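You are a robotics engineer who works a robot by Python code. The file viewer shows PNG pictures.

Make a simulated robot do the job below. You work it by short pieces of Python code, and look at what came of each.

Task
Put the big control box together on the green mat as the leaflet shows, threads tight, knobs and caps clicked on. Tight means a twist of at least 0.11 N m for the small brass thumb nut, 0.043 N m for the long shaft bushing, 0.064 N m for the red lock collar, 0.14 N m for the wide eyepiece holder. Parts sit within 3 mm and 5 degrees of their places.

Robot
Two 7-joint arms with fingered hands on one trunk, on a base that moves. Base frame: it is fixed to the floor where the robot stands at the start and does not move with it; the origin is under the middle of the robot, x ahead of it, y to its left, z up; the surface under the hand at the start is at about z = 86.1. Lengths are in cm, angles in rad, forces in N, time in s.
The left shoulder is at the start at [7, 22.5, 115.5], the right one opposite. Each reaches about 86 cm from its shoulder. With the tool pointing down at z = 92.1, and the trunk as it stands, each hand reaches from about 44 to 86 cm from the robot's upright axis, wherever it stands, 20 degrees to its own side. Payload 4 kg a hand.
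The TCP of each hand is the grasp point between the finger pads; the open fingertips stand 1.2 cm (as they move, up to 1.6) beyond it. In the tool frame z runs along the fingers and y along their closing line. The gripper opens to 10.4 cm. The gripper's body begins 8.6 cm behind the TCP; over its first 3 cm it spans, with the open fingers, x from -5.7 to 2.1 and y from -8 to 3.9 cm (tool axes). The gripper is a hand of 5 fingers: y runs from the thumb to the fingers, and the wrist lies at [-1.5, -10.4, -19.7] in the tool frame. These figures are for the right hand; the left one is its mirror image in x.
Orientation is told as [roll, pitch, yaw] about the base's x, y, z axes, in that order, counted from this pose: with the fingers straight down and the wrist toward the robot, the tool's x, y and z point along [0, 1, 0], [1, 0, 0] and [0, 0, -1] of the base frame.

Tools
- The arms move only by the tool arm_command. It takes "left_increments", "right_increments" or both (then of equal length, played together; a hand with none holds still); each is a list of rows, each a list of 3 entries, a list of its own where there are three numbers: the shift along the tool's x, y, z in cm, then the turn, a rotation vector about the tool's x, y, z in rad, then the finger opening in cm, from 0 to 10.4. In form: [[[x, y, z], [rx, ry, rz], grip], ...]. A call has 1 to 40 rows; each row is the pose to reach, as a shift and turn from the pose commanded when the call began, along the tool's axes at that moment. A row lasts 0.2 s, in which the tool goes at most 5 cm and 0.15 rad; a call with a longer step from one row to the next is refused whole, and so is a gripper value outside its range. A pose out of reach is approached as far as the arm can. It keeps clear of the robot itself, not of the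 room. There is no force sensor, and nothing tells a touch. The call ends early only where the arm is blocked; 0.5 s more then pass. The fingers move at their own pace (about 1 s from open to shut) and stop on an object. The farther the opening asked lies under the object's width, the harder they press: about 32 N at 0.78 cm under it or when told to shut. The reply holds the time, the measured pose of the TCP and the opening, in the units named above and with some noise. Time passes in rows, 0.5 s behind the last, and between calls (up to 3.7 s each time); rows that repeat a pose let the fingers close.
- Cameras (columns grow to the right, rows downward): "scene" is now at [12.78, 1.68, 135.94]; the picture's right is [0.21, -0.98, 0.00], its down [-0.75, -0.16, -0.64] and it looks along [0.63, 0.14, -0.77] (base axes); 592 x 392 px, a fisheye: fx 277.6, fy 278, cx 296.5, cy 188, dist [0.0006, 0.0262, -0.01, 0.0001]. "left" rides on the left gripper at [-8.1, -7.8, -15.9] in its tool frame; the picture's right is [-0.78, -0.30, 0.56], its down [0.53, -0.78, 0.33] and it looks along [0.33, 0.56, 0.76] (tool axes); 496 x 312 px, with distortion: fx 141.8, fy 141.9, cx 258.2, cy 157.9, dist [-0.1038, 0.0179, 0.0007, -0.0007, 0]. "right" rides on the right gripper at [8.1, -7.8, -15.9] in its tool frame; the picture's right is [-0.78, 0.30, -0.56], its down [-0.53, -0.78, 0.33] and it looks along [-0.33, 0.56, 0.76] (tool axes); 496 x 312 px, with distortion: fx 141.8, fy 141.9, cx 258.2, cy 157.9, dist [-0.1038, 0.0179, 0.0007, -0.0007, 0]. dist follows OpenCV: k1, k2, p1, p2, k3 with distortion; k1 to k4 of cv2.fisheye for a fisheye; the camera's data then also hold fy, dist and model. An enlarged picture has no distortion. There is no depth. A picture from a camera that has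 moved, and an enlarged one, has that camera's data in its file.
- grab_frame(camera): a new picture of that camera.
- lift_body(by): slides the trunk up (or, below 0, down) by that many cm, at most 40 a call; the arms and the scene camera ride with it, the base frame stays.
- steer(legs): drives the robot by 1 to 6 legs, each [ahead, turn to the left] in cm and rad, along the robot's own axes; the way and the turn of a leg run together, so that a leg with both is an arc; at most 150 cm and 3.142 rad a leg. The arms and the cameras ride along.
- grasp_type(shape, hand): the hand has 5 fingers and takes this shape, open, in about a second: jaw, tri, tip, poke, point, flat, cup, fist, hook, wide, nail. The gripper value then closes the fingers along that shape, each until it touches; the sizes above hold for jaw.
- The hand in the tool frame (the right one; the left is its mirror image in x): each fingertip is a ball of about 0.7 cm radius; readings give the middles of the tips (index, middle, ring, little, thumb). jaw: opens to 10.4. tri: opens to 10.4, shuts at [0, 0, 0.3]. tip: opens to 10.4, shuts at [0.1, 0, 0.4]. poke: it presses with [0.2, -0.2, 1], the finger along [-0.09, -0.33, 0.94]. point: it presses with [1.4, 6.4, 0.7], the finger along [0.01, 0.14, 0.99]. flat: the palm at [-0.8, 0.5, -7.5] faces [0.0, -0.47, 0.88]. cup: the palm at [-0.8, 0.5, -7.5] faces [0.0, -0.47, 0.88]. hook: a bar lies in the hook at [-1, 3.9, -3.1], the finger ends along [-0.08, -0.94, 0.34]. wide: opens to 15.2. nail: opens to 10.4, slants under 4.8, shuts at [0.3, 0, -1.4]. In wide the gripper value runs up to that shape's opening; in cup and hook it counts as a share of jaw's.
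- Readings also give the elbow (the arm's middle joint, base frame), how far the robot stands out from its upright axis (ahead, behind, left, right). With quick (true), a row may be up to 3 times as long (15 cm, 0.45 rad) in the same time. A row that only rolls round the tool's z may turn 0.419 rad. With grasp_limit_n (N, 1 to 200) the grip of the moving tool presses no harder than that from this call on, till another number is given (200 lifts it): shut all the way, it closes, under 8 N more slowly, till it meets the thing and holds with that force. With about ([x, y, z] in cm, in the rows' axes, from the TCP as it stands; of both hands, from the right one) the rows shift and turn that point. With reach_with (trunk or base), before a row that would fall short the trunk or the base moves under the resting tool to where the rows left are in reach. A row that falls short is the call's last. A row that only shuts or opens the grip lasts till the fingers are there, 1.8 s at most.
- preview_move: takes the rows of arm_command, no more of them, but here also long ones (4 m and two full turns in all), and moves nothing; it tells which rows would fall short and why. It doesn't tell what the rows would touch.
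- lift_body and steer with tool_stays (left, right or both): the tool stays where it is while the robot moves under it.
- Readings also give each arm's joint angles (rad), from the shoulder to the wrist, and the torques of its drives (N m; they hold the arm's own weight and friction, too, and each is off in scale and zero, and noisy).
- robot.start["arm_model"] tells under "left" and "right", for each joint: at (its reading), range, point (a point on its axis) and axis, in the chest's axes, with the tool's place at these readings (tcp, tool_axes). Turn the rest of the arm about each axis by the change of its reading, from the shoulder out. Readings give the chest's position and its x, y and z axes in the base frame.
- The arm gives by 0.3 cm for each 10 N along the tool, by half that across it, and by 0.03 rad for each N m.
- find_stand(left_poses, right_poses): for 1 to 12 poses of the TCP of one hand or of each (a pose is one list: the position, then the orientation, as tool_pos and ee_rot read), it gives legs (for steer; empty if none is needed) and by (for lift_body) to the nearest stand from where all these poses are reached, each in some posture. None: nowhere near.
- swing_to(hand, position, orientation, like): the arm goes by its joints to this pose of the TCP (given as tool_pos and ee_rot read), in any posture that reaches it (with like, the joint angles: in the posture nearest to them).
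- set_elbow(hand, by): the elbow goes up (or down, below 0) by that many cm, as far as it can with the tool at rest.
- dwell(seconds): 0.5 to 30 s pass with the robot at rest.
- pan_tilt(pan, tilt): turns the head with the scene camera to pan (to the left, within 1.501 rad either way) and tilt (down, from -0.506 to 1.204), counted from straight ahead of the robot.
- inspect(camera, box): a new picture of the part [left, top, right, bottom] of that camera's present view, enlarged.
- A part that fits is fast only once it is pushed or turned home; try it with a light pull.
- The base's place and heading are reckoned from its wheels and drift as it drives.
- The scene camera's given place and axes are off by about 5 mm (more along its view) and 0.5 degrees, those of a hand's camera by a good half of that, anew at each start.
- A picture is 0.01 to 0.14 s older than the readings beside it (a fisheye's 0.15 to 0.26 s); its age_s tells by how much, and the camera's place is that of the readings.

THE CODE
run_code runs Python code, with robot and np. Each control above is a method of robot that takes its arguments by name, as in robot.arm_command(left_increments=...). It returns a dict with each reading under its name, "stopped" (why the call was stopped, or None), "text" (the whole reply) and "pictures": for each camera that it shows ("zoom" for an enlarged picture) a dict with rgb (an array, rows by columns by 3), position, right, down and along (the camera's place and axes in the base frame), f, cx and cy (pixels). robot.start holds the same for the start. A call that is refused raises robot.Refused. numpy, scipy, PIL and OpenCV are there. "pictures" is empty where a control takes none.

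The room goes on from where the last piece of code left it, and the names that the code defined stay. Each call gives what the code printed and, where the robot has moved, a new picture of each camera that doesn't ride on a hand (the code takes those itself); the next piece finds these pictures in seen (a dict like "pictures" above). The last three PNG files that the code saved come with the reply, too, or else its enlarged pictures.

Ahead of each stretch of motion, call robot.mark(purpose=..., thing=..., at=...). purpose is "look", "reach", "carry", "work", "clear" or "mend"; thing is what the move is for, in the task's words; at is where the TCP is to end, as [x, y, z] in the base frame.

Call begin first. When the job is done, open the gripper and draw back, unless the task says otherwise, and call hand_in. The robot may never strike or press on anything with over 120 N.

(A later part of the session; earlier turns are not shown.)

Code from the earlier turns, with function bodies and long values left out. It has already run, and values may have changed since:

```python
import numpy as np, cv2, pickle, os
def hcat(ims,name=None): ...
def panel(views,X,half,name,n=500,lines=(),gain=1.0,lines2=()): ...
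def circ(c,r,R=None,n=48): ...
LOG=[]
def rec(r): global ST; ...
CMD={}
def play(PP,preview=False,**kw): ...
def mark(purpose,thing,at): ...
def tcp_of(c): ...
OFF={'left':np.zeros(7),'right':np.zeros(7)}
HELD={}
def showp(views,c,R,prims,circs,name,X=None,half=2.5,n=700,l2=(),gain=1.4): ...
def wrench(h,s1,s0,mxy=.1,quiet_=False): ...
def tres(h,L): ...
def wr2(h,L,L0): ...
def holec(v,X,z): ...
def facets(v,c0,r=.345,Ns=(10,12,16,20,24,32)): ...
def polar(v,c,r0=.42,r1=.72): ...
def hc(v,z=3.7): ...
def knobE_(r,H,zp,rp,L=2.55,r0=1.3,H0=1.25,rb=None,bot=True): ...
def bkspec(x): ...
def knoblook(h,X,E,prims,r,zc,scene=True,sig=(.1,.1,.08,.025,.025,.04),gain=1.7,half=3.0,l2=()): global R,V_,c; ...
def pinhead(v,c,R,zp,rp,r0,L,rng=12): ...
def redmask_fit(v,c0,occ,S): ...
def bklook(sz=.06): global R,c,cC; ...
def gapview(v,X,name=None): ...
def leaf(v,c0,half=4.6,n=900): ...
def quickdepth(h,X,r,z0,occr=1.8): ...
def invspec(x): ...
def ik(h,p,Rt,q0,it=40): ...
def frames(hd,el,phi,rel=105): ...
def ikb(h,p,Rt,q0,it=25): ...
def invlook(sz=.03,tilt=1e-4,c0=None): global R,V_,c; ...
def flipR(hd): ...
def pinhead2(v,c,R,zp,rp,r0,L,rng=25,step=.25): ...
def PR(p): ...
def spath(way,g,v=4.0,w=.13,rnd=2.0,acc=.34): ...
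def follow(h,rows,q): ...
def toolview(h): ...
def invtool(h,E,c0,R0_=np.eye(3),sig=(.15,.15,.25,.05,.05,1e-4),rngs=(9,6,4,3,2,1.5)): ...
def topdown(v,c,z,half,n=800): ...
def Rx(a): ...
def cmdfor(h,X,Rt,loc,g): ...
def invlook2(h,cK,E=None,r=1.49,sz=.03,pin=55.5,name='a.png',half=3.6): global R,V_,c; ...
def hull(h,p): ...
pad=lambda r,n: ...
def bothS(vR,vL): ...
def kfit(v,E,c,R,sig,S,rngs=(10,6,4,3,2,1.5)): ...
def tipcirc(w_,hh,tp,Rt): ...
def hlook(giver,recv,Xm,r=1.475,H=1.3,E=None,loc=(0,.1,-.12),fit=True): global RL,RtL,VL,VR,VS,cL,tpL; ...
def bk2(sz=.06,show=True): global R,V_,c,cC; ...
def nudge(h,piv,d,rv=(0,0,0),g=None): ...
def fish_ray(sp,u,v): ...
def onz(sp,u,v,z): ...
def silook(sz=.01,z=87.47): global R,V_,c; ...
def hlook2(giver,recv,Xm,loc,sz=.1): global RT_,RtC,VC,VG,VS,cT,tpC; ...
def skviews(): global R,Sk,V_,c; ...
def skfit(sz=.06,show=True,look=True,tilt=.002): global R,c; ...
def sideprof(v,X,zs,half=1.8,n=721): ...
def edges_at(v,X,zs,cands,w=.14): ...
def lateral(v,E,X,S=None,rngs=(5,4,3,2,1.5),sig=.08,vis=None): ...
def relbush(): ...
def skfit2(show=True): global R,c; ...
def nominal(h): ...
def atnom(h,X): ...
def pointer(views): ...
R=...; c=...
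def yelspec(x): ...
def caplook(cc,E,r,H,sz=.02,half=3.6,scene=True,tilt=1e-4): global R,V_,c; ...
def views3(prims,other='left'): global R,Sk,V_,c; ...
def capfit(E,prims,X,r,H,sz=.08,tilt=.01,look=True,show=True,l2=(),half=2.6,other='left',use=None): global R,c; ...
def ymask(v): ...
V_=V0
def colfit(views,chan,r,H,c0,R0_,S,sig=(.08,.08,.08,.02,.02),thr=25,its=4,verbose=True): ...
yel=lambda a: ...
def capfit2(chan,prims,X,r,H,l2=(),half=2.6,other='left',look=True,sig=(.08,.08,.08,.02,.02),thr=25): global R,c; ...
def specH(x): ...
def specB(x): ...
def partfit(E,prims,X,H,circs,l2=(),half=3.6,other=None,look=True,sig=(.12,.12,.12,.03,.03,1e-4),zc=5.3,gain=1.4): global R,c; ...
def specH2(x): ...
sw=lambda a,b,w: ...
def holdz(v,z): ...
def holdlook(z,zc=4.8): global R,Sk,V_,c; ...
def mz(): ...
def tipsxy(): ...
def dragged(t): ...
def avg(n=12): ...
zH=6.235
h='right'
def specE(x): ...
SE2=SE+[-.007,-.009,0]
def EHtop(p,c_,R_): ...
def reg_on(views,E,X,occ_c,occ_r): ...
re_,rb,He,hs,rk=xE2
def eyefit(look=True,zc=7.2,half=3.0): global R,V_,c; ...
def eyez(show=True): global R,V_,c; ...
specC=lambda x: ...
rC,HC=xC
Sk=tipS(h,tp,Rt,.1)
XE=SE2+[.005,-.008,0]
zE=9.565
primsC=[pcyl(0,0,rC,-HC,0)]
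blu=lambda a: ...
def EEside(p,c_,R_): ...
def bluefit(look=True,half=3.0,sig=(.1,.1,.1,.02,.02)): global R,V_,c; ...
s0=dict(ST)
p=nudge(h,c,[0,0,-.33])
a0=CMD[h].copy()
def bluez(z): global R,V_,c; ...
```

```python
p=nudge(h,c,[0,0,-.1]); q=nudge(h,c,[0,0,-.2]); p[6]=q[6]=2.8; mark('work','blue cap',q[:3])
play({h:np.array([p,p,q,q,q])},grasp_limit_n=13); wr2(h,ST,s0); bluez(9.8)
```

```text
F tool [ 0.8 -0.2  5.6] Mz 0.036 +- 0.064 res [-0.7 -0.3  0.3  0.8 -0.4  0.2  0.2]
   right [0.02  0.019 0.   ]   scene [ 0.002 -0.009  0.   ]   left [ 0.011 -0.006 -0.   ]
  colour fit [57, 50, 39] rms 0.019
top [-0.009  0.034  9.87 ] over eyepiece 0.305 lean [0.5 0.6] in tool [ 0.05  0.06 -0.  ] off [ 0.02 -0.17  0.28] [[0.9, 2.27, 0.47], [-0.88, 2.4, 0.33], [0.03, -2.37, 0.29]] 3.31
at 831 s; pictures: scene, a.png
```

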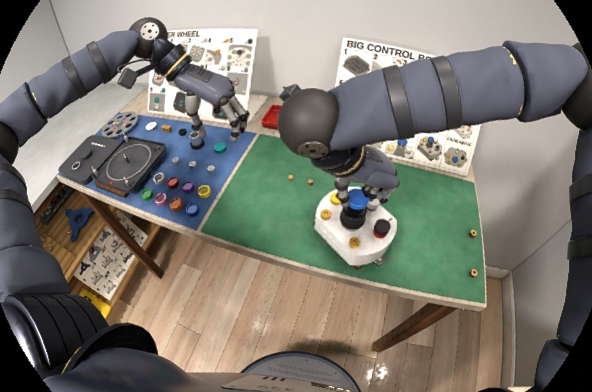

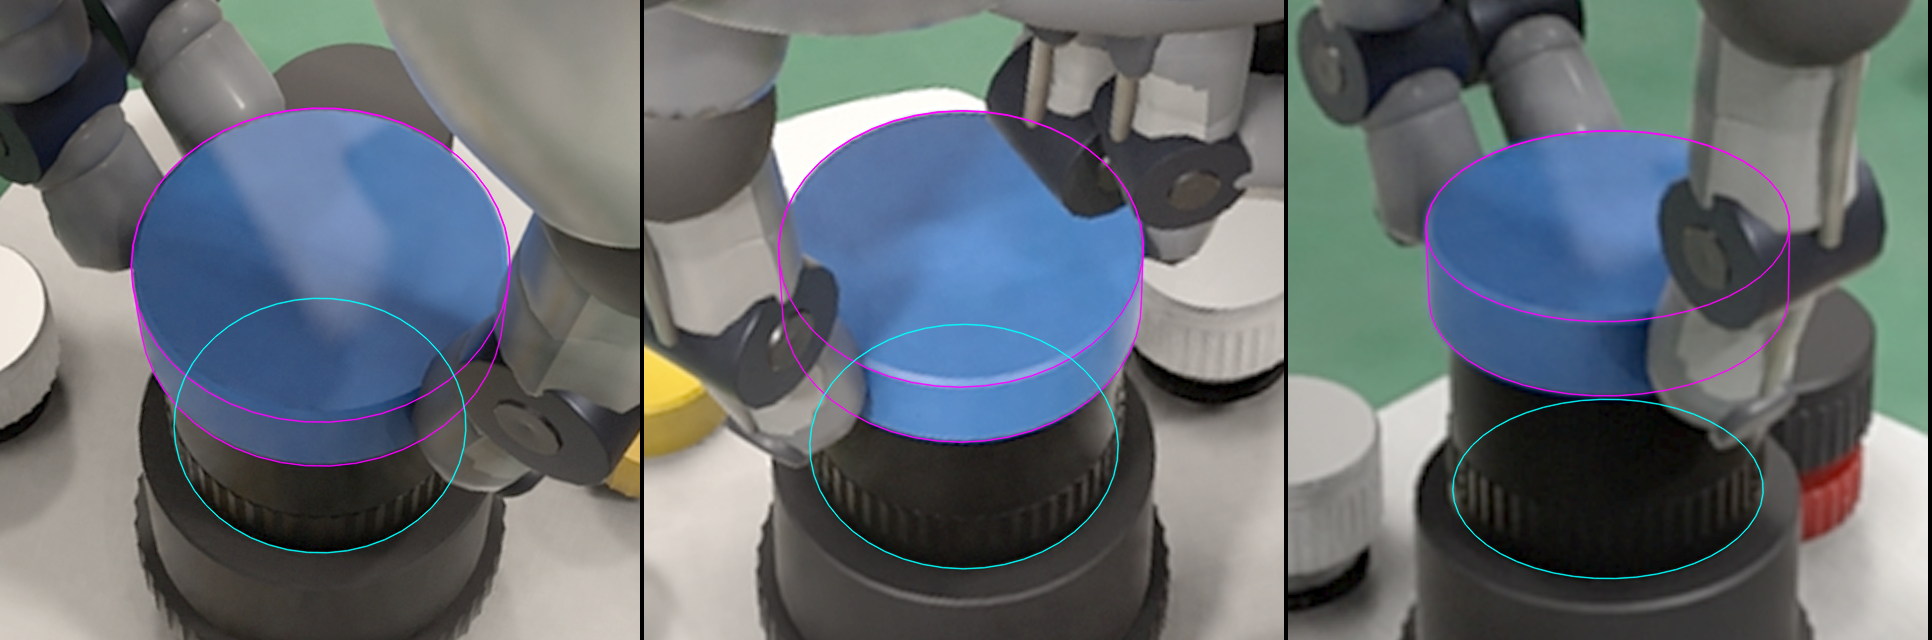

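```python
q=nudge(h,c,[0,0,-.2]); mark('work','blue cap',q[:3])
play({h:np.array([(q+CMD[h])/2,q,q,q])}); wr2(h,ST,s0); bluez(9.8)
```

```text
F tool [ 0.6 -0.4  7.2] Mz -0.004 +- 0.064 res [-0.7 -0.1  0.4  1.1 -0.4  0.2  0.3]
   right [0.019 0.02  0.   ]   scene [ 0.003 -0.011  0.   ]   left [ 0.009 -0.005 -0.   ]
  colour fit [57, 48, 38] rms 0.018
top [-0.012  0.032  9.865] over eyepiece 0.300 lean [0.6 0.6] in tool [ 0.06  0.06 -0.03] off [ 0.01 -0.17  0.44] [[0.9, 2.27, 0.47], [-0.88, 2.4, 0.33], [0.03, -2.37, 0.29]] 3.32
at 832 s; pictures: scene, a.png
```

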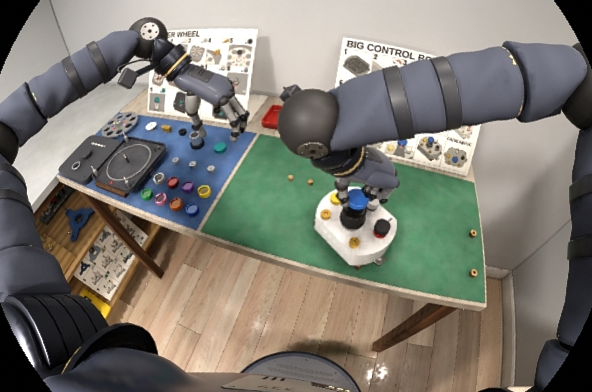

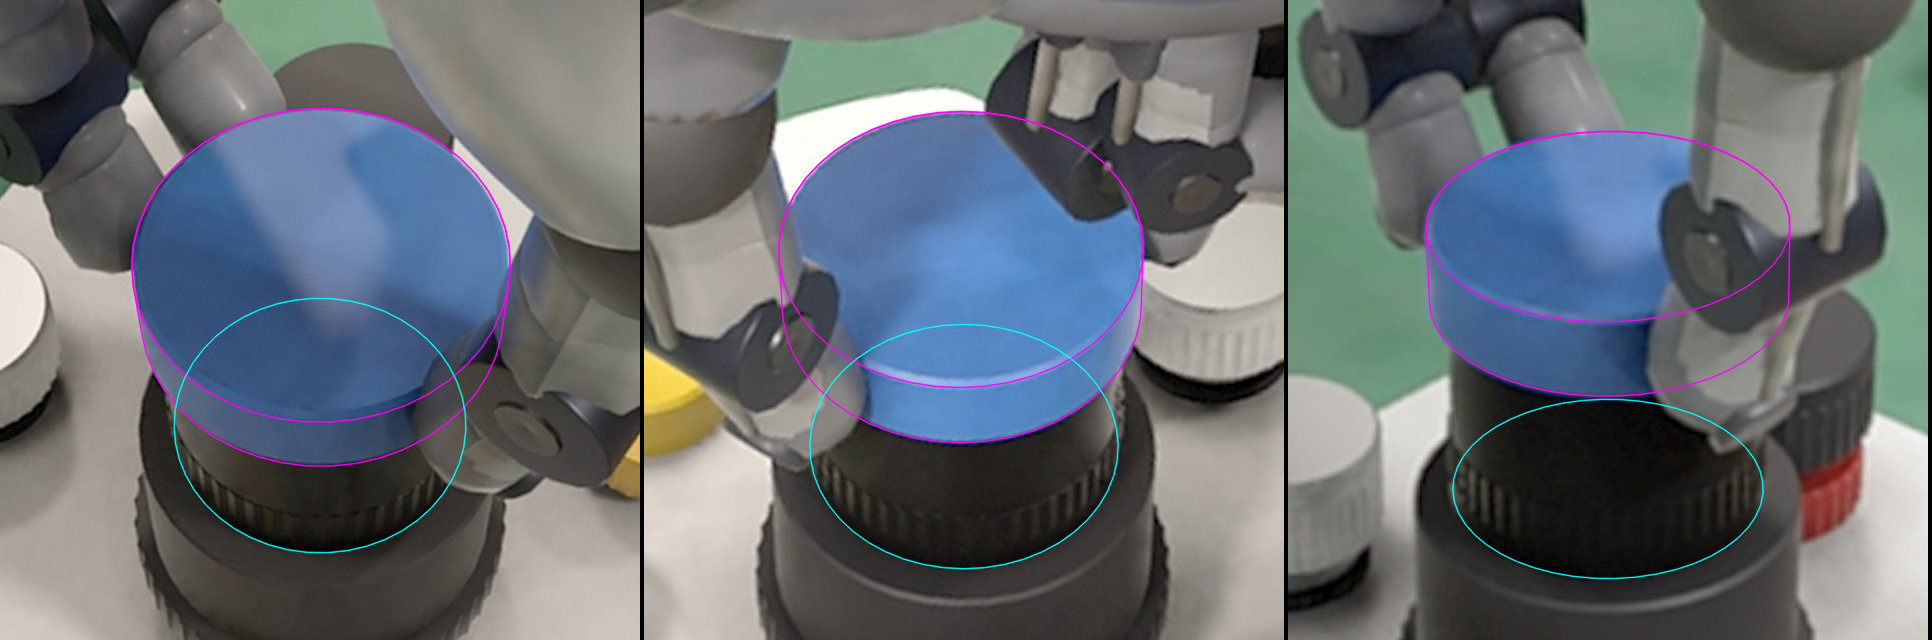

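```python
Vref=list(V_); a0=CMD[h].copy(); q=nudge(h,c,[0,0,.44+.17]); mark('work','blue cap',q[:3])
play({h:np.array([a0+(q-a0)*f for f in (.45,.75,1,1,1)])},grasp_limit_n=7); wr2(h,ST,s0); bluez(9.92)
hcat([panel([w_],XE+[0,0,7.9],3.0,None,640,gain=2.6,lines=[circ(XE+[0,0,zE-hs+.62],rk)[::1]]) for w_ in (Vref[2],V_[2],V_[1])],'b.png')
```

```text
F tool [ 0.5 -0.8  0.6] Mz 0.005 +- 0.063 res [-0.7 -0.2  0.3  0.7 -0.3  0.1  0.2]
   right [0.023 0.02  0.   ]   scene [ 0.004 -0.01   0.   ]   left [ 0.011 -0.008 -0.   ]
  colour fit [57, 51, 38] rms 0.019
top [-0.015  0.031  9.884] over eyepiece 0.319 lean [0.5 0.4] in tool [0.05 0.09 0.11] off [-0.   -0.15 -0.  ] [[0.92, 2.43, 0.42], [-0.92, 2.43, 0.35], [0.03, -2.37, 0.29]] 3.29
at 833 s; pictures: scene, a.png, b.png
```

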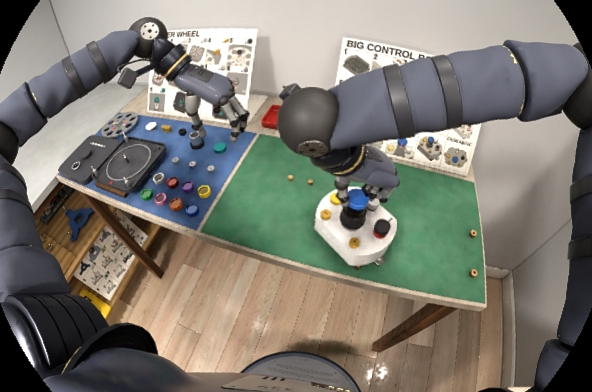

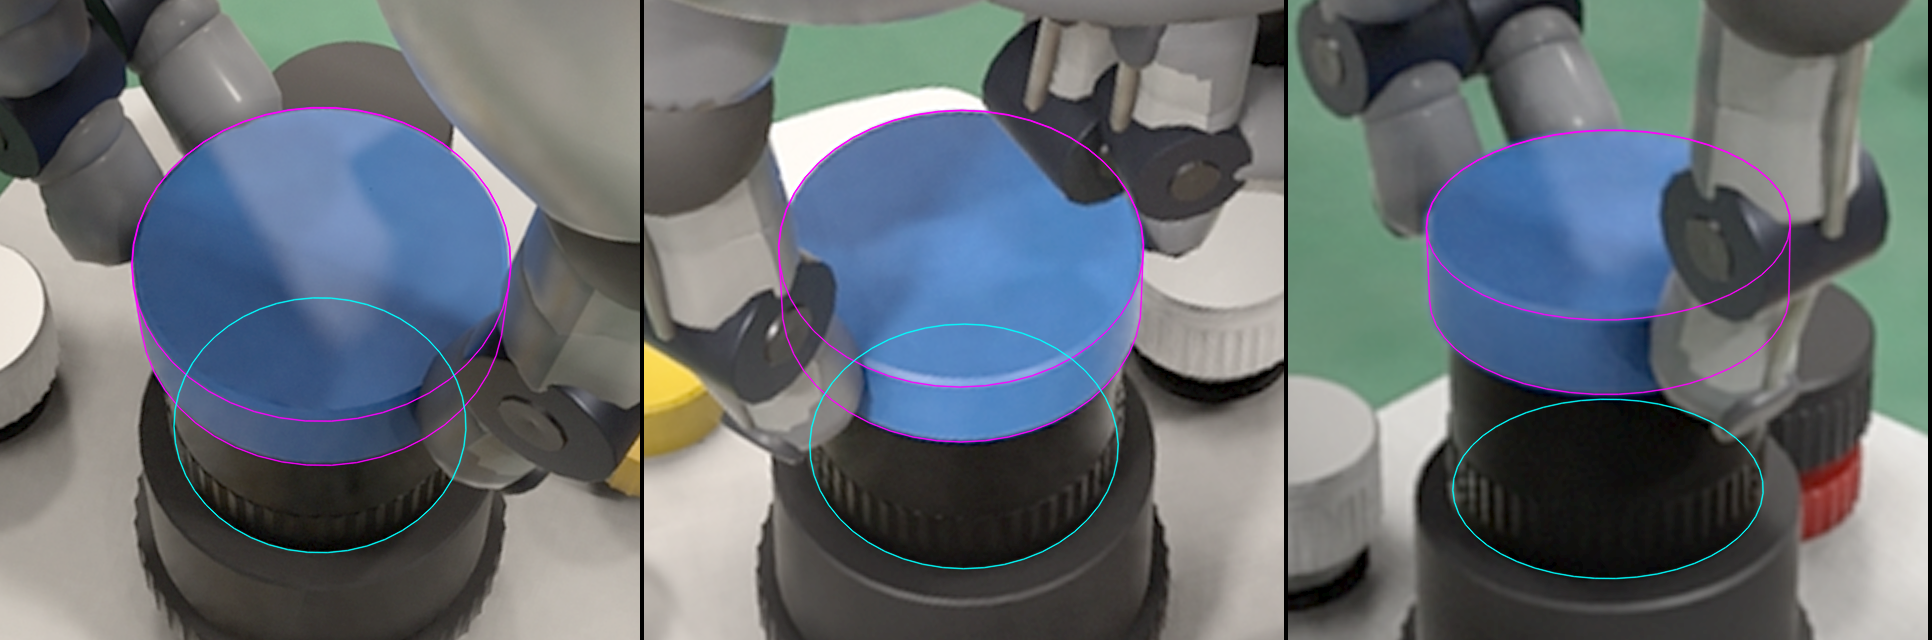

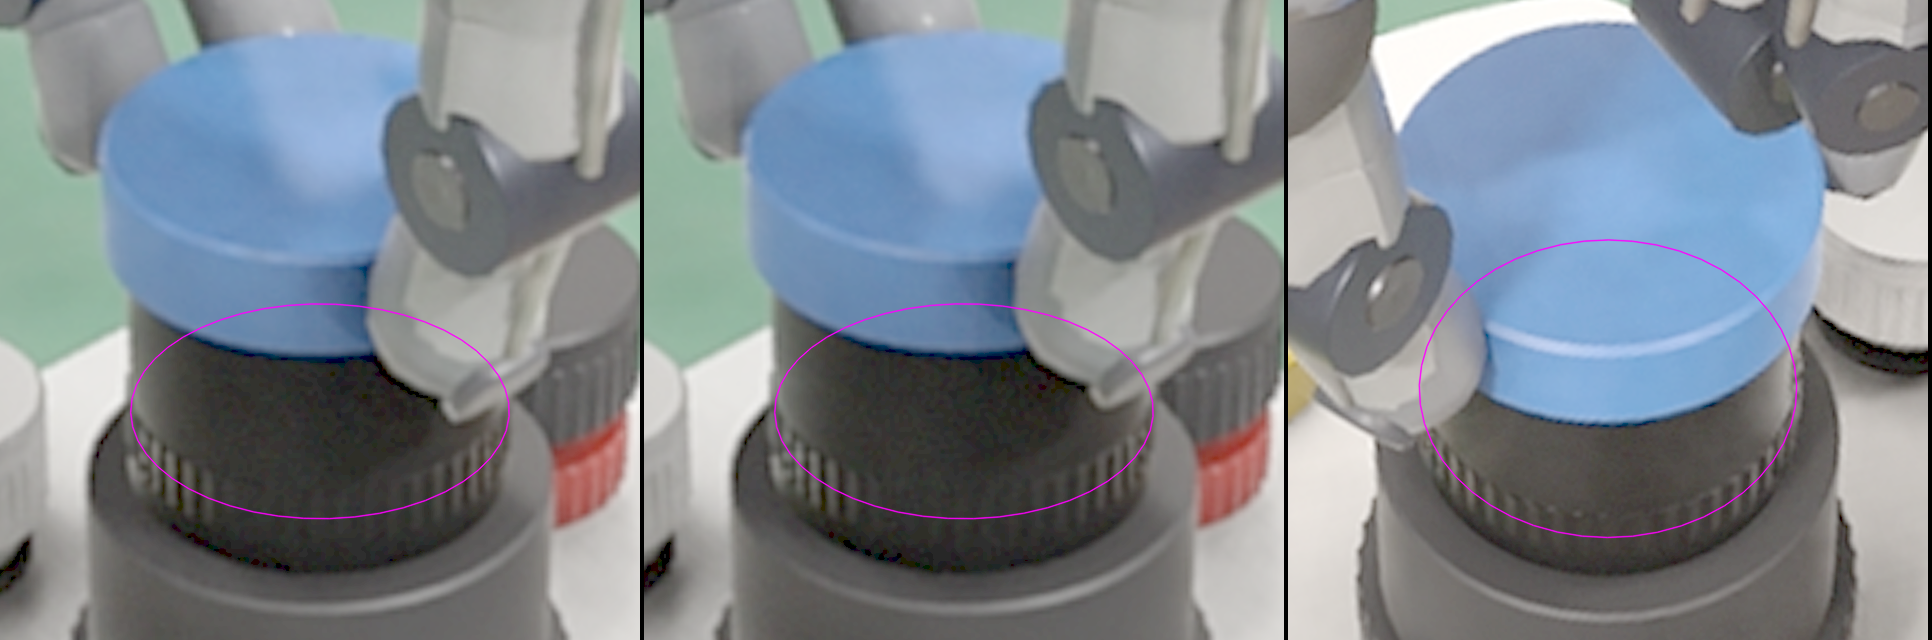

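```python
q=nudge(h,c,[0,0,.2]); mark('work','blue cap',q[:3])
play({h:np.array([(q+CMD[h])/2,q,q,q])}); wr2(h,ST,s0); bluez(9.97)
hcat([panel([w_],XE+[0,0,7.9],3.0,None,640,gain=2.6,lines=[circ(XE+[0,0,zE-hs+.62],rk)[::1]]) for w_ in (Vref[2],V_[2],V_[1])],'b.png')
```

```text
F tool [0.9 0.8 0.3] Mz -0.021 +- 0.064 res [-1.3 -0.3  0.6  1.3 -0.6  0.2  0.4]
   right [0.017 0.018 0.   ]   scene [ 0.005 -0.007  0.   ]   left [ 0.011 -0.008 -0.   ]
  colour fit [56, 47, 37] rms 0.018
top [-0.016 -0.01  10.008] over eyepiece 0.443 lean [-0.4 -0.8] in tool [0.03 0.08 0.16] off [ 0.01 -0.19 -0.03] [[0.92, 2.43, 0.42], [-0.92, 2.43, 0.35], [0.03, -2.37, 0.29]] 3.31
at 834 s; pictures: scene, a.png, b.png
```

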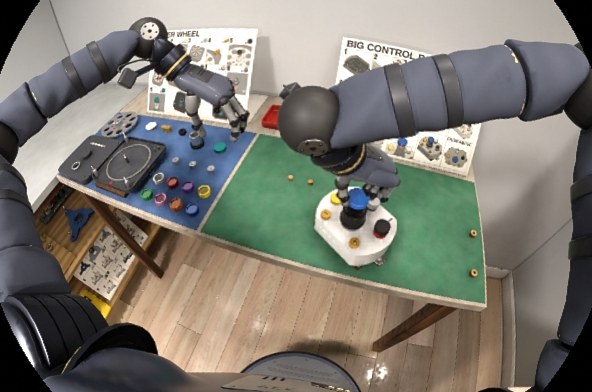

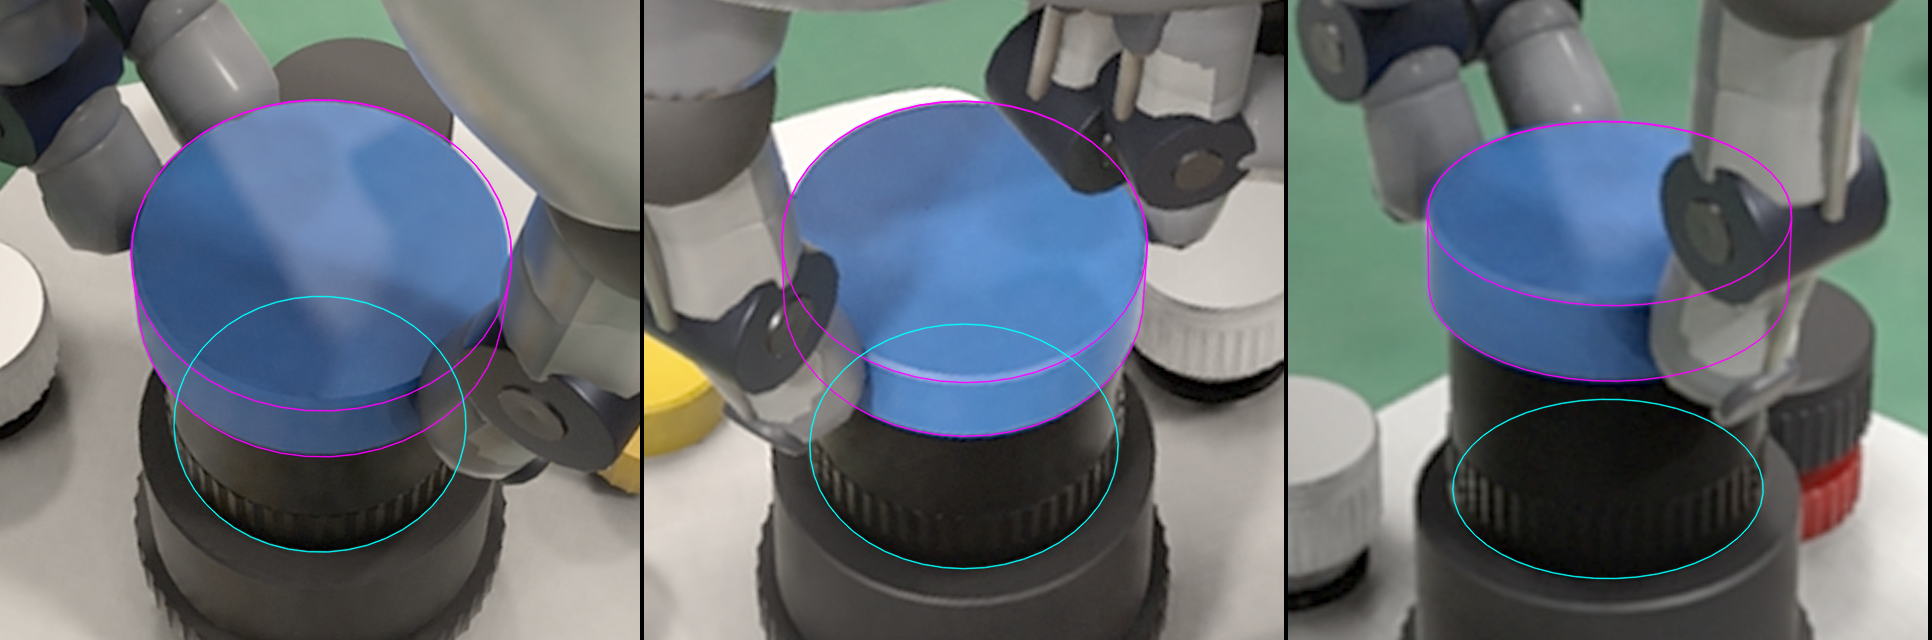

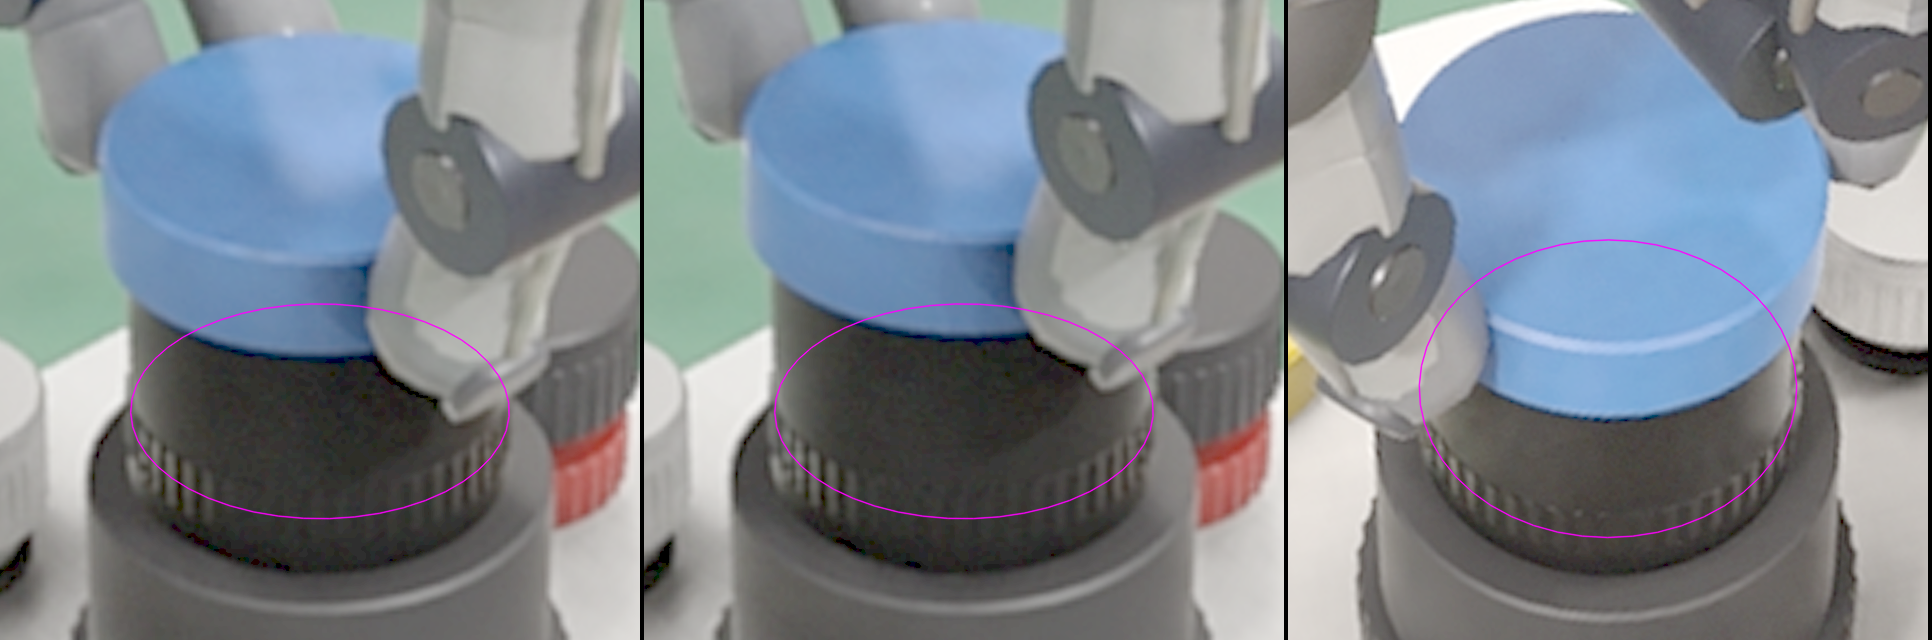

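```python
a0=CMD[h].copy(); q=nudge(h,c,[0,.02,-.81-.25]); q[6]=2.5; mark('work','blue cap',q[:3]); P=np.array([a0+(q-a0)*f for f in (.25,.5,.75,1,1,1)]); P[:2,6]=2.8; P[2:,6]=2.5
play({h:P},grasp_limit_n=20); wr2(h,ST,s0); bluez(9.82)
```

```text
F tool [0.1 0.6 9.6] Mz 0.025 +- 0.065 res [-1.3 -0.1  0.6  0.8 -0.4  0.3  0.2]
   right [0.025 0.016 0.   ]   scene [ 0.003 -0.012  0.   ]   left [ 0.014 -0.005 -0.   ]
  colour fit [56, 47, 38] rms 0.016
top [-0.004  0.006  9.762] over eyepiece 0.197 lean [0.8 0.3] in tool [ 0.02  0.07 -0.08] off [ 0.04 -0.2   0.54] [[0.9, 2.28, 0.37], [-1.01, 2.35, 0.34], [0.03, -2.37, 0.29]] 3.21
at 835 s; pictures: scene, a.png
```

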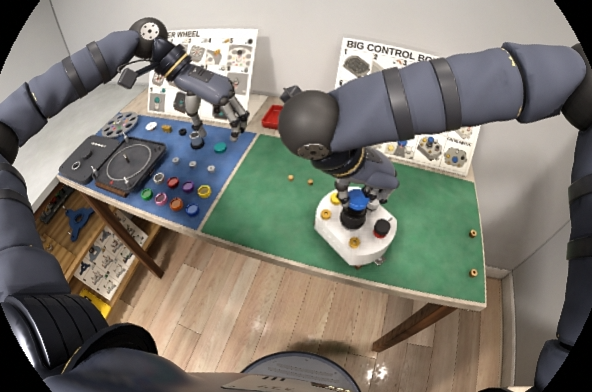

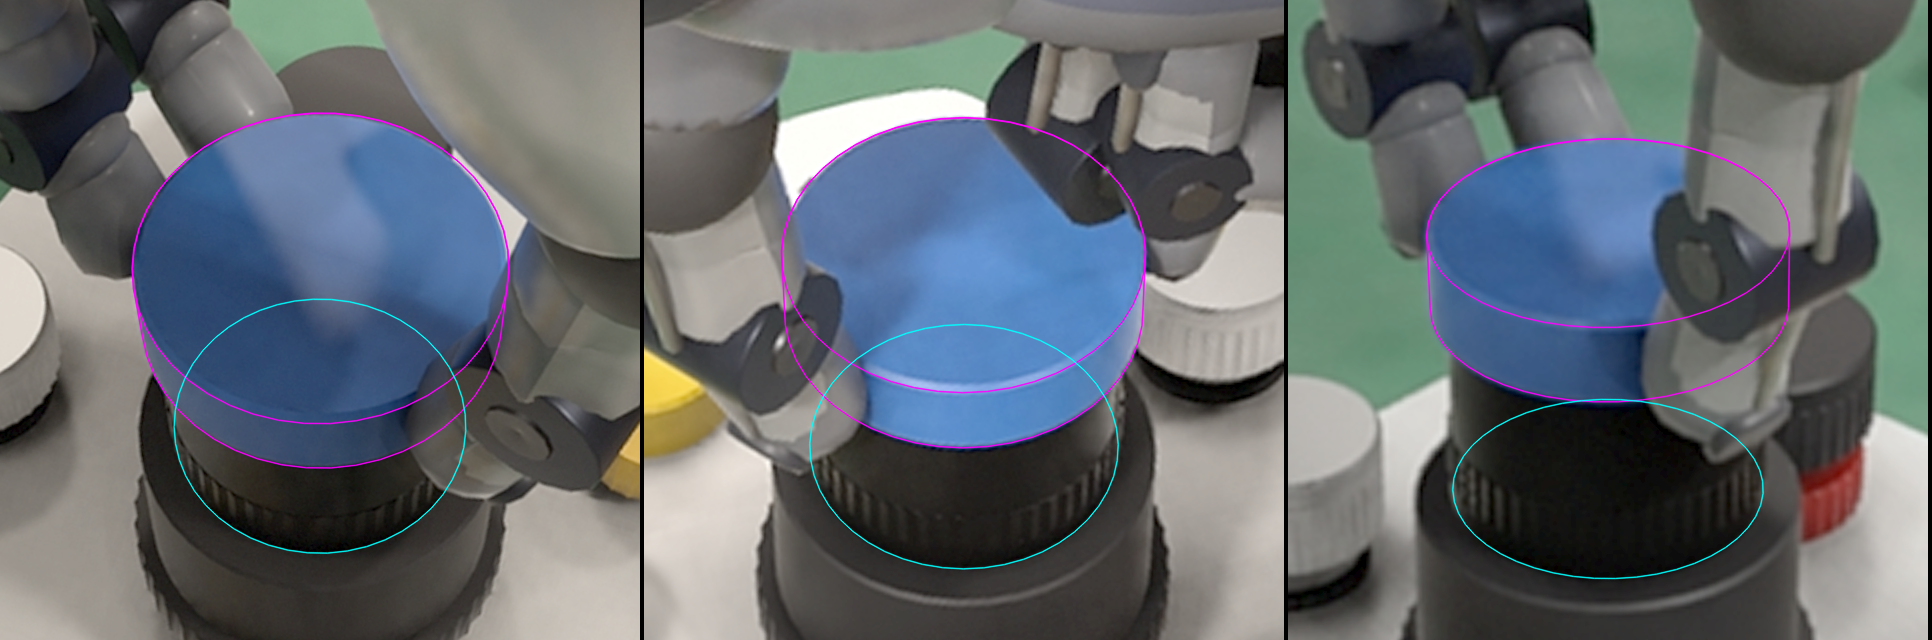

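```python
q=nudge(h,c,[0,0,-.15]); mark('work','blue cap',q[:3]); play({h:np.array([q,q,q])}); wr2(h,ST,s0); bluez(9.76)
Vref=list(V_); a0=CMD[h].copy(); q=nudge(h,c,[0,0,.69+.2]); mark('work','blue cap',q[:3])
play({h:np.array([a0+(q-a0)*f for f in (.4,.7,.9,1,1,1)])},grasp_limit_n=7); wr2(h,ST,s0); bluez(9.8)
hcat([panel([w_],XE+[0,0,7.9],3.0,None,640,gain=2.6,lines=[circ(XE+[0,0,zE-hs+.62],rk)[::1]]) for w_ in (Vref[2],V_[2],V_[1])],'b.png')
```

```text
F tool [ 0.5  0.3 10.8] Mz -0.096 +- 0.065 res [-0.1  1.1  0.3  1.4 -0.4 -0.1  0.2]
   right [0.024 0.015 0.   ]   scene [ 0.005 -0.012  0.   ]   left [ 0.01  -0.004 -0.   ]
  colour fit [57, 49, 39] rms 0.016
top [-0.006  0.01   9.766] over eyepiece 0.201 lean [0.4 0.4] in tool [ 0.03  0.06 -0.1 ] off [ 0.04 -0.2   0.68] [[0.9, 2.28, 0.37], [-1.01, 2.35, 0.34], [0.03, -2.37, 0.29]] 3.22
  F tool [ 1.2 -0.   1.2] Mz 0.046 +- 0.063 res [-0.5 -1.1  0.2  1.  -0.5  0.2  0.3]
   right [0.016 0.023 0.   ]   scene [ 0.006 -0.014  0.   ]   left [ 0.009 -0.007 -0.   ]
  colour fit [57, 49, 39] rms 0.019
top [-0.008  0.009  9.77 ] over eyepiece 0.205 lean [0.5 0.5] in tool [-0.01  0.04  0.12] off [ 0.07 -0.17  0.02] [[0.9, 2.28, 0.37], [-0.89, 2.36, 0.4], [-0.09, -2.47, 0.31]] 3.14
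at 837 s; pictures: scene, a.png, b.png
```

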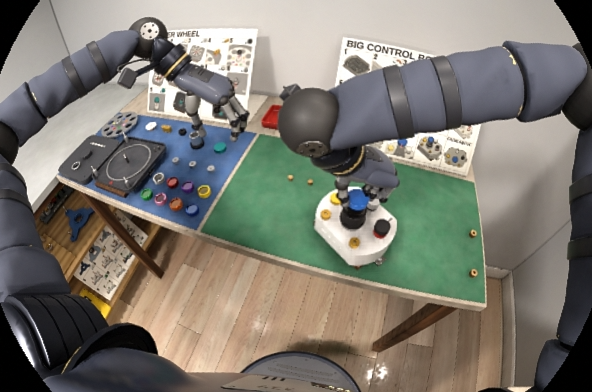

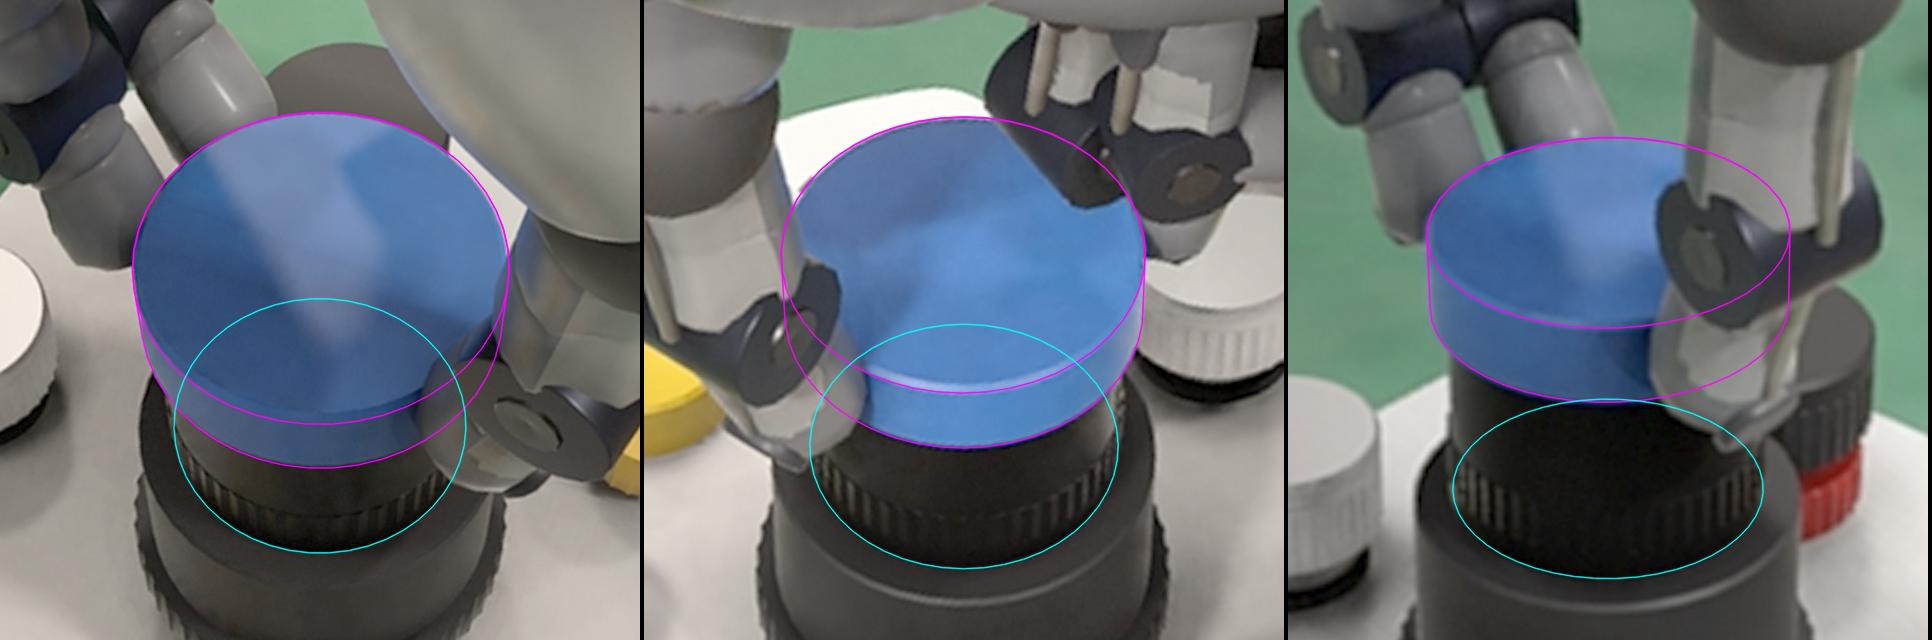

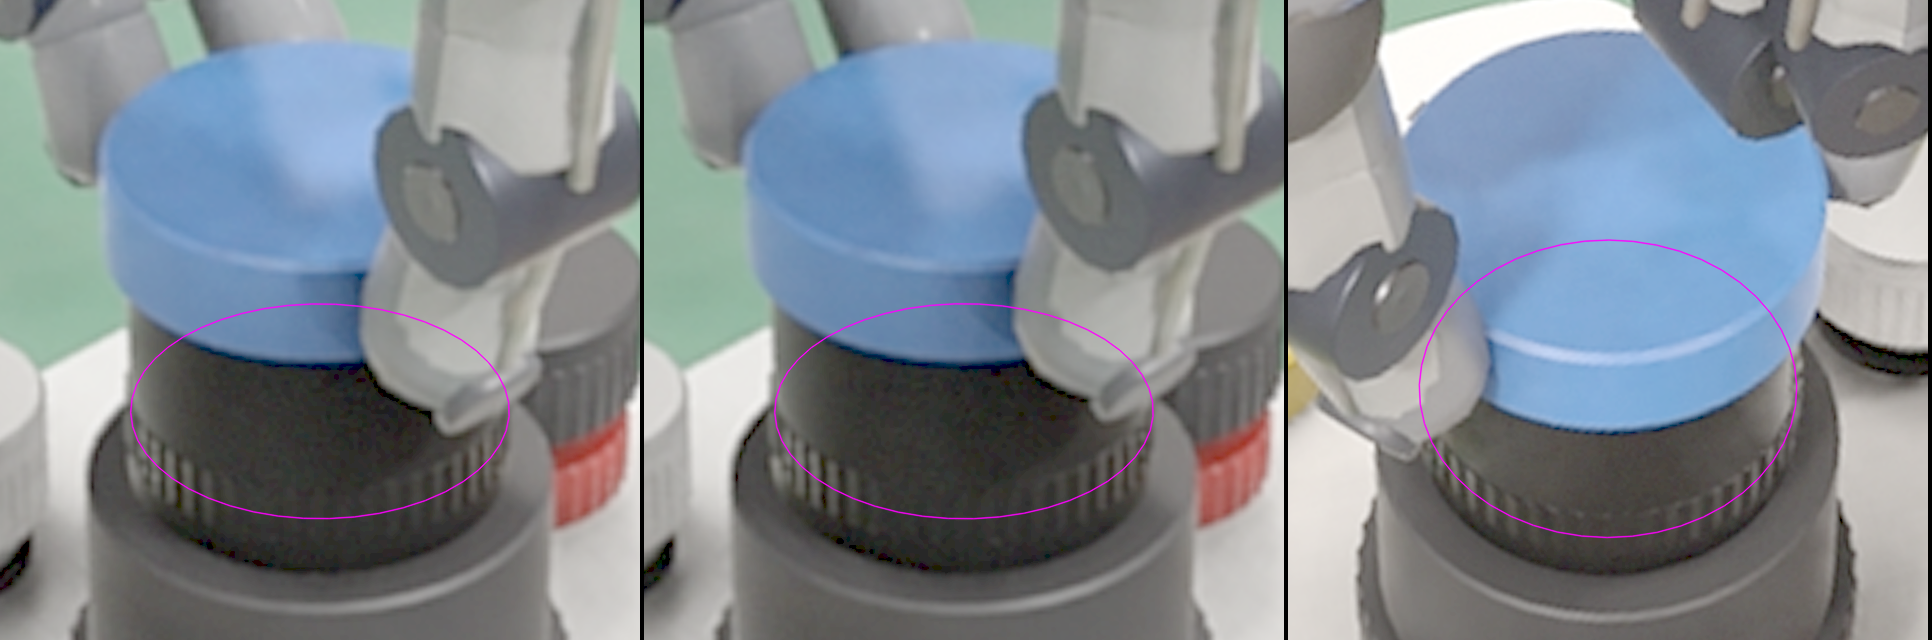

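```python
q=nudge(h,c,[0,0,.25]); mark('work','blue cap',q[:3])
play({h:np.array([(q+CMD[h])/2,q,q,q])}); wr2(h,ST,s0); bluez(9.85)
hcat([panel([w_],XE+[0,0,7.9],3.0,None,640,gain=2.6,lines=[circ(XE+[0,0,zE-hs+.62],rk)[::1]]) for w_ in (Vref[2],V_[2],V_[1])],'b.png')
```

```text
F tool [ 0.9 -0.1 -3.1] Mz 0.009 +- 0.064 res [-0.5 -0.3  0.2  0.3 -0.2  0.1  0.1]
   right [0.015 0.016 0.   ]   scene [ 0.006 -0.01   0.   ]   left [ 0.017 -0.002 -0.   ]
  colour fit [55, 49, 36] rms 0.018
top [-0.018  0.012  9.784] over eyepiece 0.219 lean [0.6 0.5] in tool [-0.01  0.03  0.22] off [ 0.07 -0.19 -0.13] [[0.9, 2.28, 0.37], [-0.89, 2.36, 0.4], [-0.09, -2.47, 0.31]] 3.13
at 838 s; pictures: scene, a.png, b.png
```

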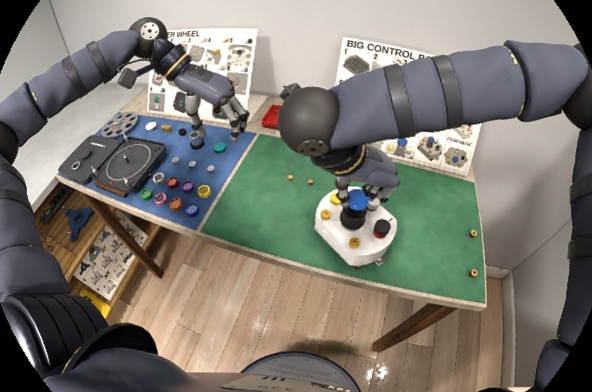

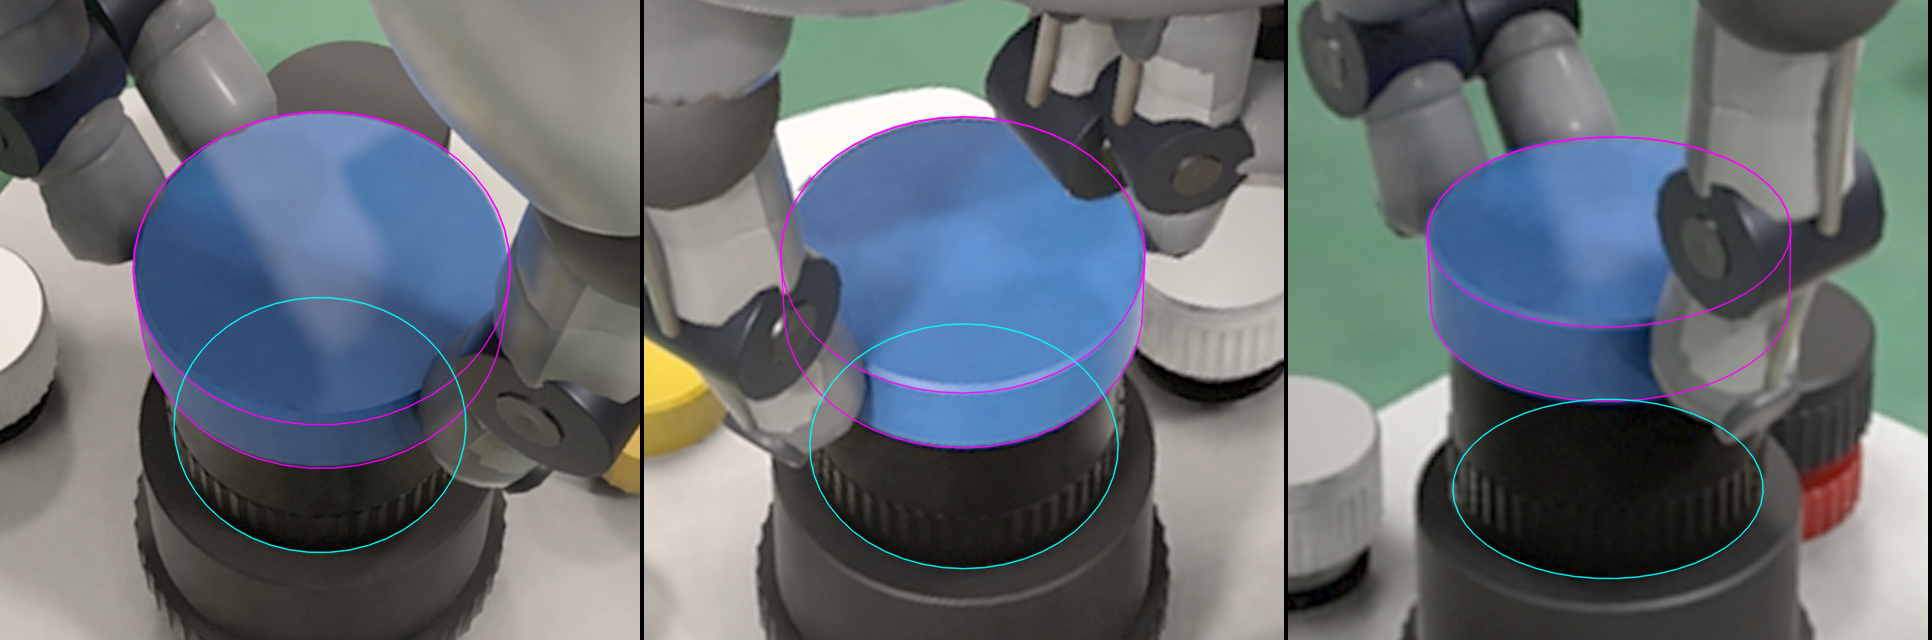

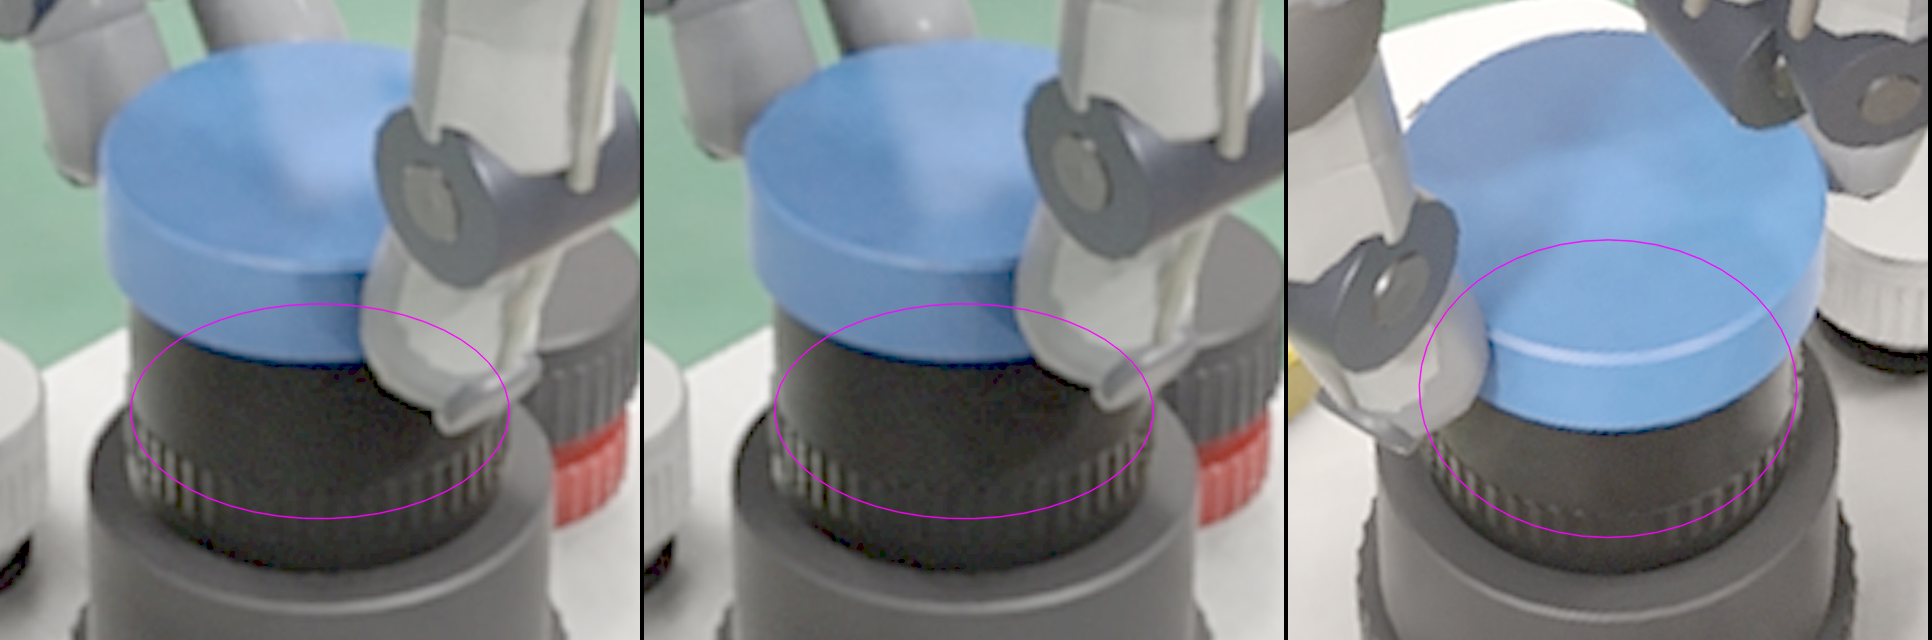

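```python
print(type(LOG),len(LOG),type(LOG[-1]))
LL=[L for L in LOG if isinstance(L,dict) and 'time_s' in L]
if not LL: print(LOG[-1])
Y=[L for L in LL if 695<L['time_s']<719]
def Fz(L,L0,hh='right'):
    a=dict(L); b=dict(L); a[hh+'_joint torques']=tres(hh,L); b[hh+'_joint torques']=tres(hh,L0); w,Rt=wrench(hh,a,b,quiet_=True); return (Rt.T@w[:3]).round(1)
near=[L for L in Y if np.hypot(L['right_tool_pos'][0]-49.6,L['right_tool_pos'][1]-13.5)<1]
for L in near: print(L['time_s'],L['right_tool_pos'],L['right_finger_gap'],Fz(L,near[1]),np.array(L['right_fingertips'])[[0,1,4]].tolist(), L.get('cmd',''))
print(near[0].keys())
print('blue')
nb=[L for L in LL if L['time_s']>823.5]
for L in nb: print(L['time_s'],L['right_tool_pos'],L['right_finger_gap'],Fz(L,nb[1]))
```

```text
<class 'list'> 411 <class 'dict'>
703.2 [49.44, 13.6, 94.76] 2.21 [ 0.3 -0.1 -0.3] [[0.9, 1.85, 0.36], [-0.9, 1.91, 0.44], [-0.01, -1.71, 0.29]] 
704.9 [49.5, 13.5, 94.38] 2.21 [0. 0. 0.] [[0.9, 1.85, 0.36], [-0.9, 1.91, 0.44], [-0.01, -1.71, 0.29]] 
706.4 [49.5, 13.53, 93.83] 2.21 [-0.5  0.5 -0.9] [[0.9, 1.85, 0.36], [-0.9, 1.91, 0.44], [0.04, -1.69, 0.25]] 
708.6 [49.6, 13.51, 93.86] 1.38 [ 0.5 -0.6  6.3] [[0.8, 1.12, 0.29], [-0.88, 1.37, 0.25], [0.15, -0.2, -0.11]] 
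709.9 [49.64, 13.53, 93.86] 1.32 [ 0.3 -0.4  8.7] [[0.8, 1.12, 0.29], [-0.85, 1.35, 0.37], [0.06, -0.88, 0.22]] 
713.2 [49.49, 13.53, 93.65] 2.35 [-0.6 -0.1 -0.2] [[0.94, 1.76, 0.42], [-0.94, 1.82, 0.32], [0.02, -1.76, 0.24]] 
714.1 [49.35, 13.54, 93.85] 2.3 [-0.1  0.2 -0.6] [[0.94, 1.76, 0.42], [-0.94, 1.82, 0.32], [-0.07, -1.74, 0.32]] 
716.9 [49.56, 13.63, 93.53] 2.3 [0.1 0.4 0.5] [[0.88, 1.63, 0.39], [-0.9, 1.77, 0.3], [-0.11, -1.82, 0.13]] 
717.8 [49.52, 13.63, 93.62] 2.22 [ 0.1 -0.3 -1.3] [[0.88, 1.63, 0.39], [-0.75, 1.77, 0.41], [-0.11, -1.82, 0.13]] 
dict_keys(['stopped', 'text', 'time_s', 'left_tool_pos', 'left_ee_rot', 'left_finger_gap', 'left_shape', 'left_fingertips', 'left_joint angles', 'left_joint torques', 'left_elbow', 'right_tool_pos', 'right_ee_rot', 'right_finger_gap', 'right_shape', 'right_fingertips', 'right_joint angles', 'right_joint torques', 'right_elbow', "right joints allow a turn about the tool's z of", 'trunk travel left (down, up)', 'robot x, y, heading', 'stands out', 'chest position', 'chest axes', 'head pan, tilt'])
blue
823.8 [45.79, 8.96, 101.58] 3.45 [-0.   0.  -0.1]
824.7 [45.95, 8.75, 101.15] 3.52 [0. 0. 0.]
825.4 [45.9, 8.82, 100.98] 3.51 [ 0.1 -0.1  0.7]
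826.1 [45.9, 8.82, 100.98] 3.51 [ 0.1 -0.1  0.2]
826.8 [45.9, 8.96, 100.78] 3.55 [ 0.3 -0.1  0.2]
827.8 [45.97, 8.92, 100.48] 3.5 [ 0.7 -0.2  0.5]
828.7 [45.95, 8.85, 100.33] 3.47 [ 0.6 -0.7  0.3]
829.6 [45.88, 8.92, 100.09] 3.51 [ 0.7 -0.3  4.1]
830.7 [46.03, 8.85, 99.89] 3.31 [ 0.8 -0.2  5.6]
831.6 [46.02, 8.84, 99.85] 3.32 [ 0.6 -0.4  7.2]
833.0 [45.9, 8.78, 100.14] 3.29 [ 0.5 -0.8  0.6]
833.9 [46.0, 8.82, 100.28] 3.31 [0.9 0.8 0.3]
835.2 [45.87, 8.85, 99.74] 3.21 [0.1 0.6 9.6]
836.1 [45.86, 8.85, 99.73] 3.22 [ 0.5  0.3 10.8]
837.4 [46.0, 8.86, 100.04] 3.14 [ 1.2 -0.   1.2]
838.3 [46.02, 8.86, 100.13] 3.13 [ 0.9 -0.1 -3.1]
at 838 s; pictures: none, as the robot has not moved
```

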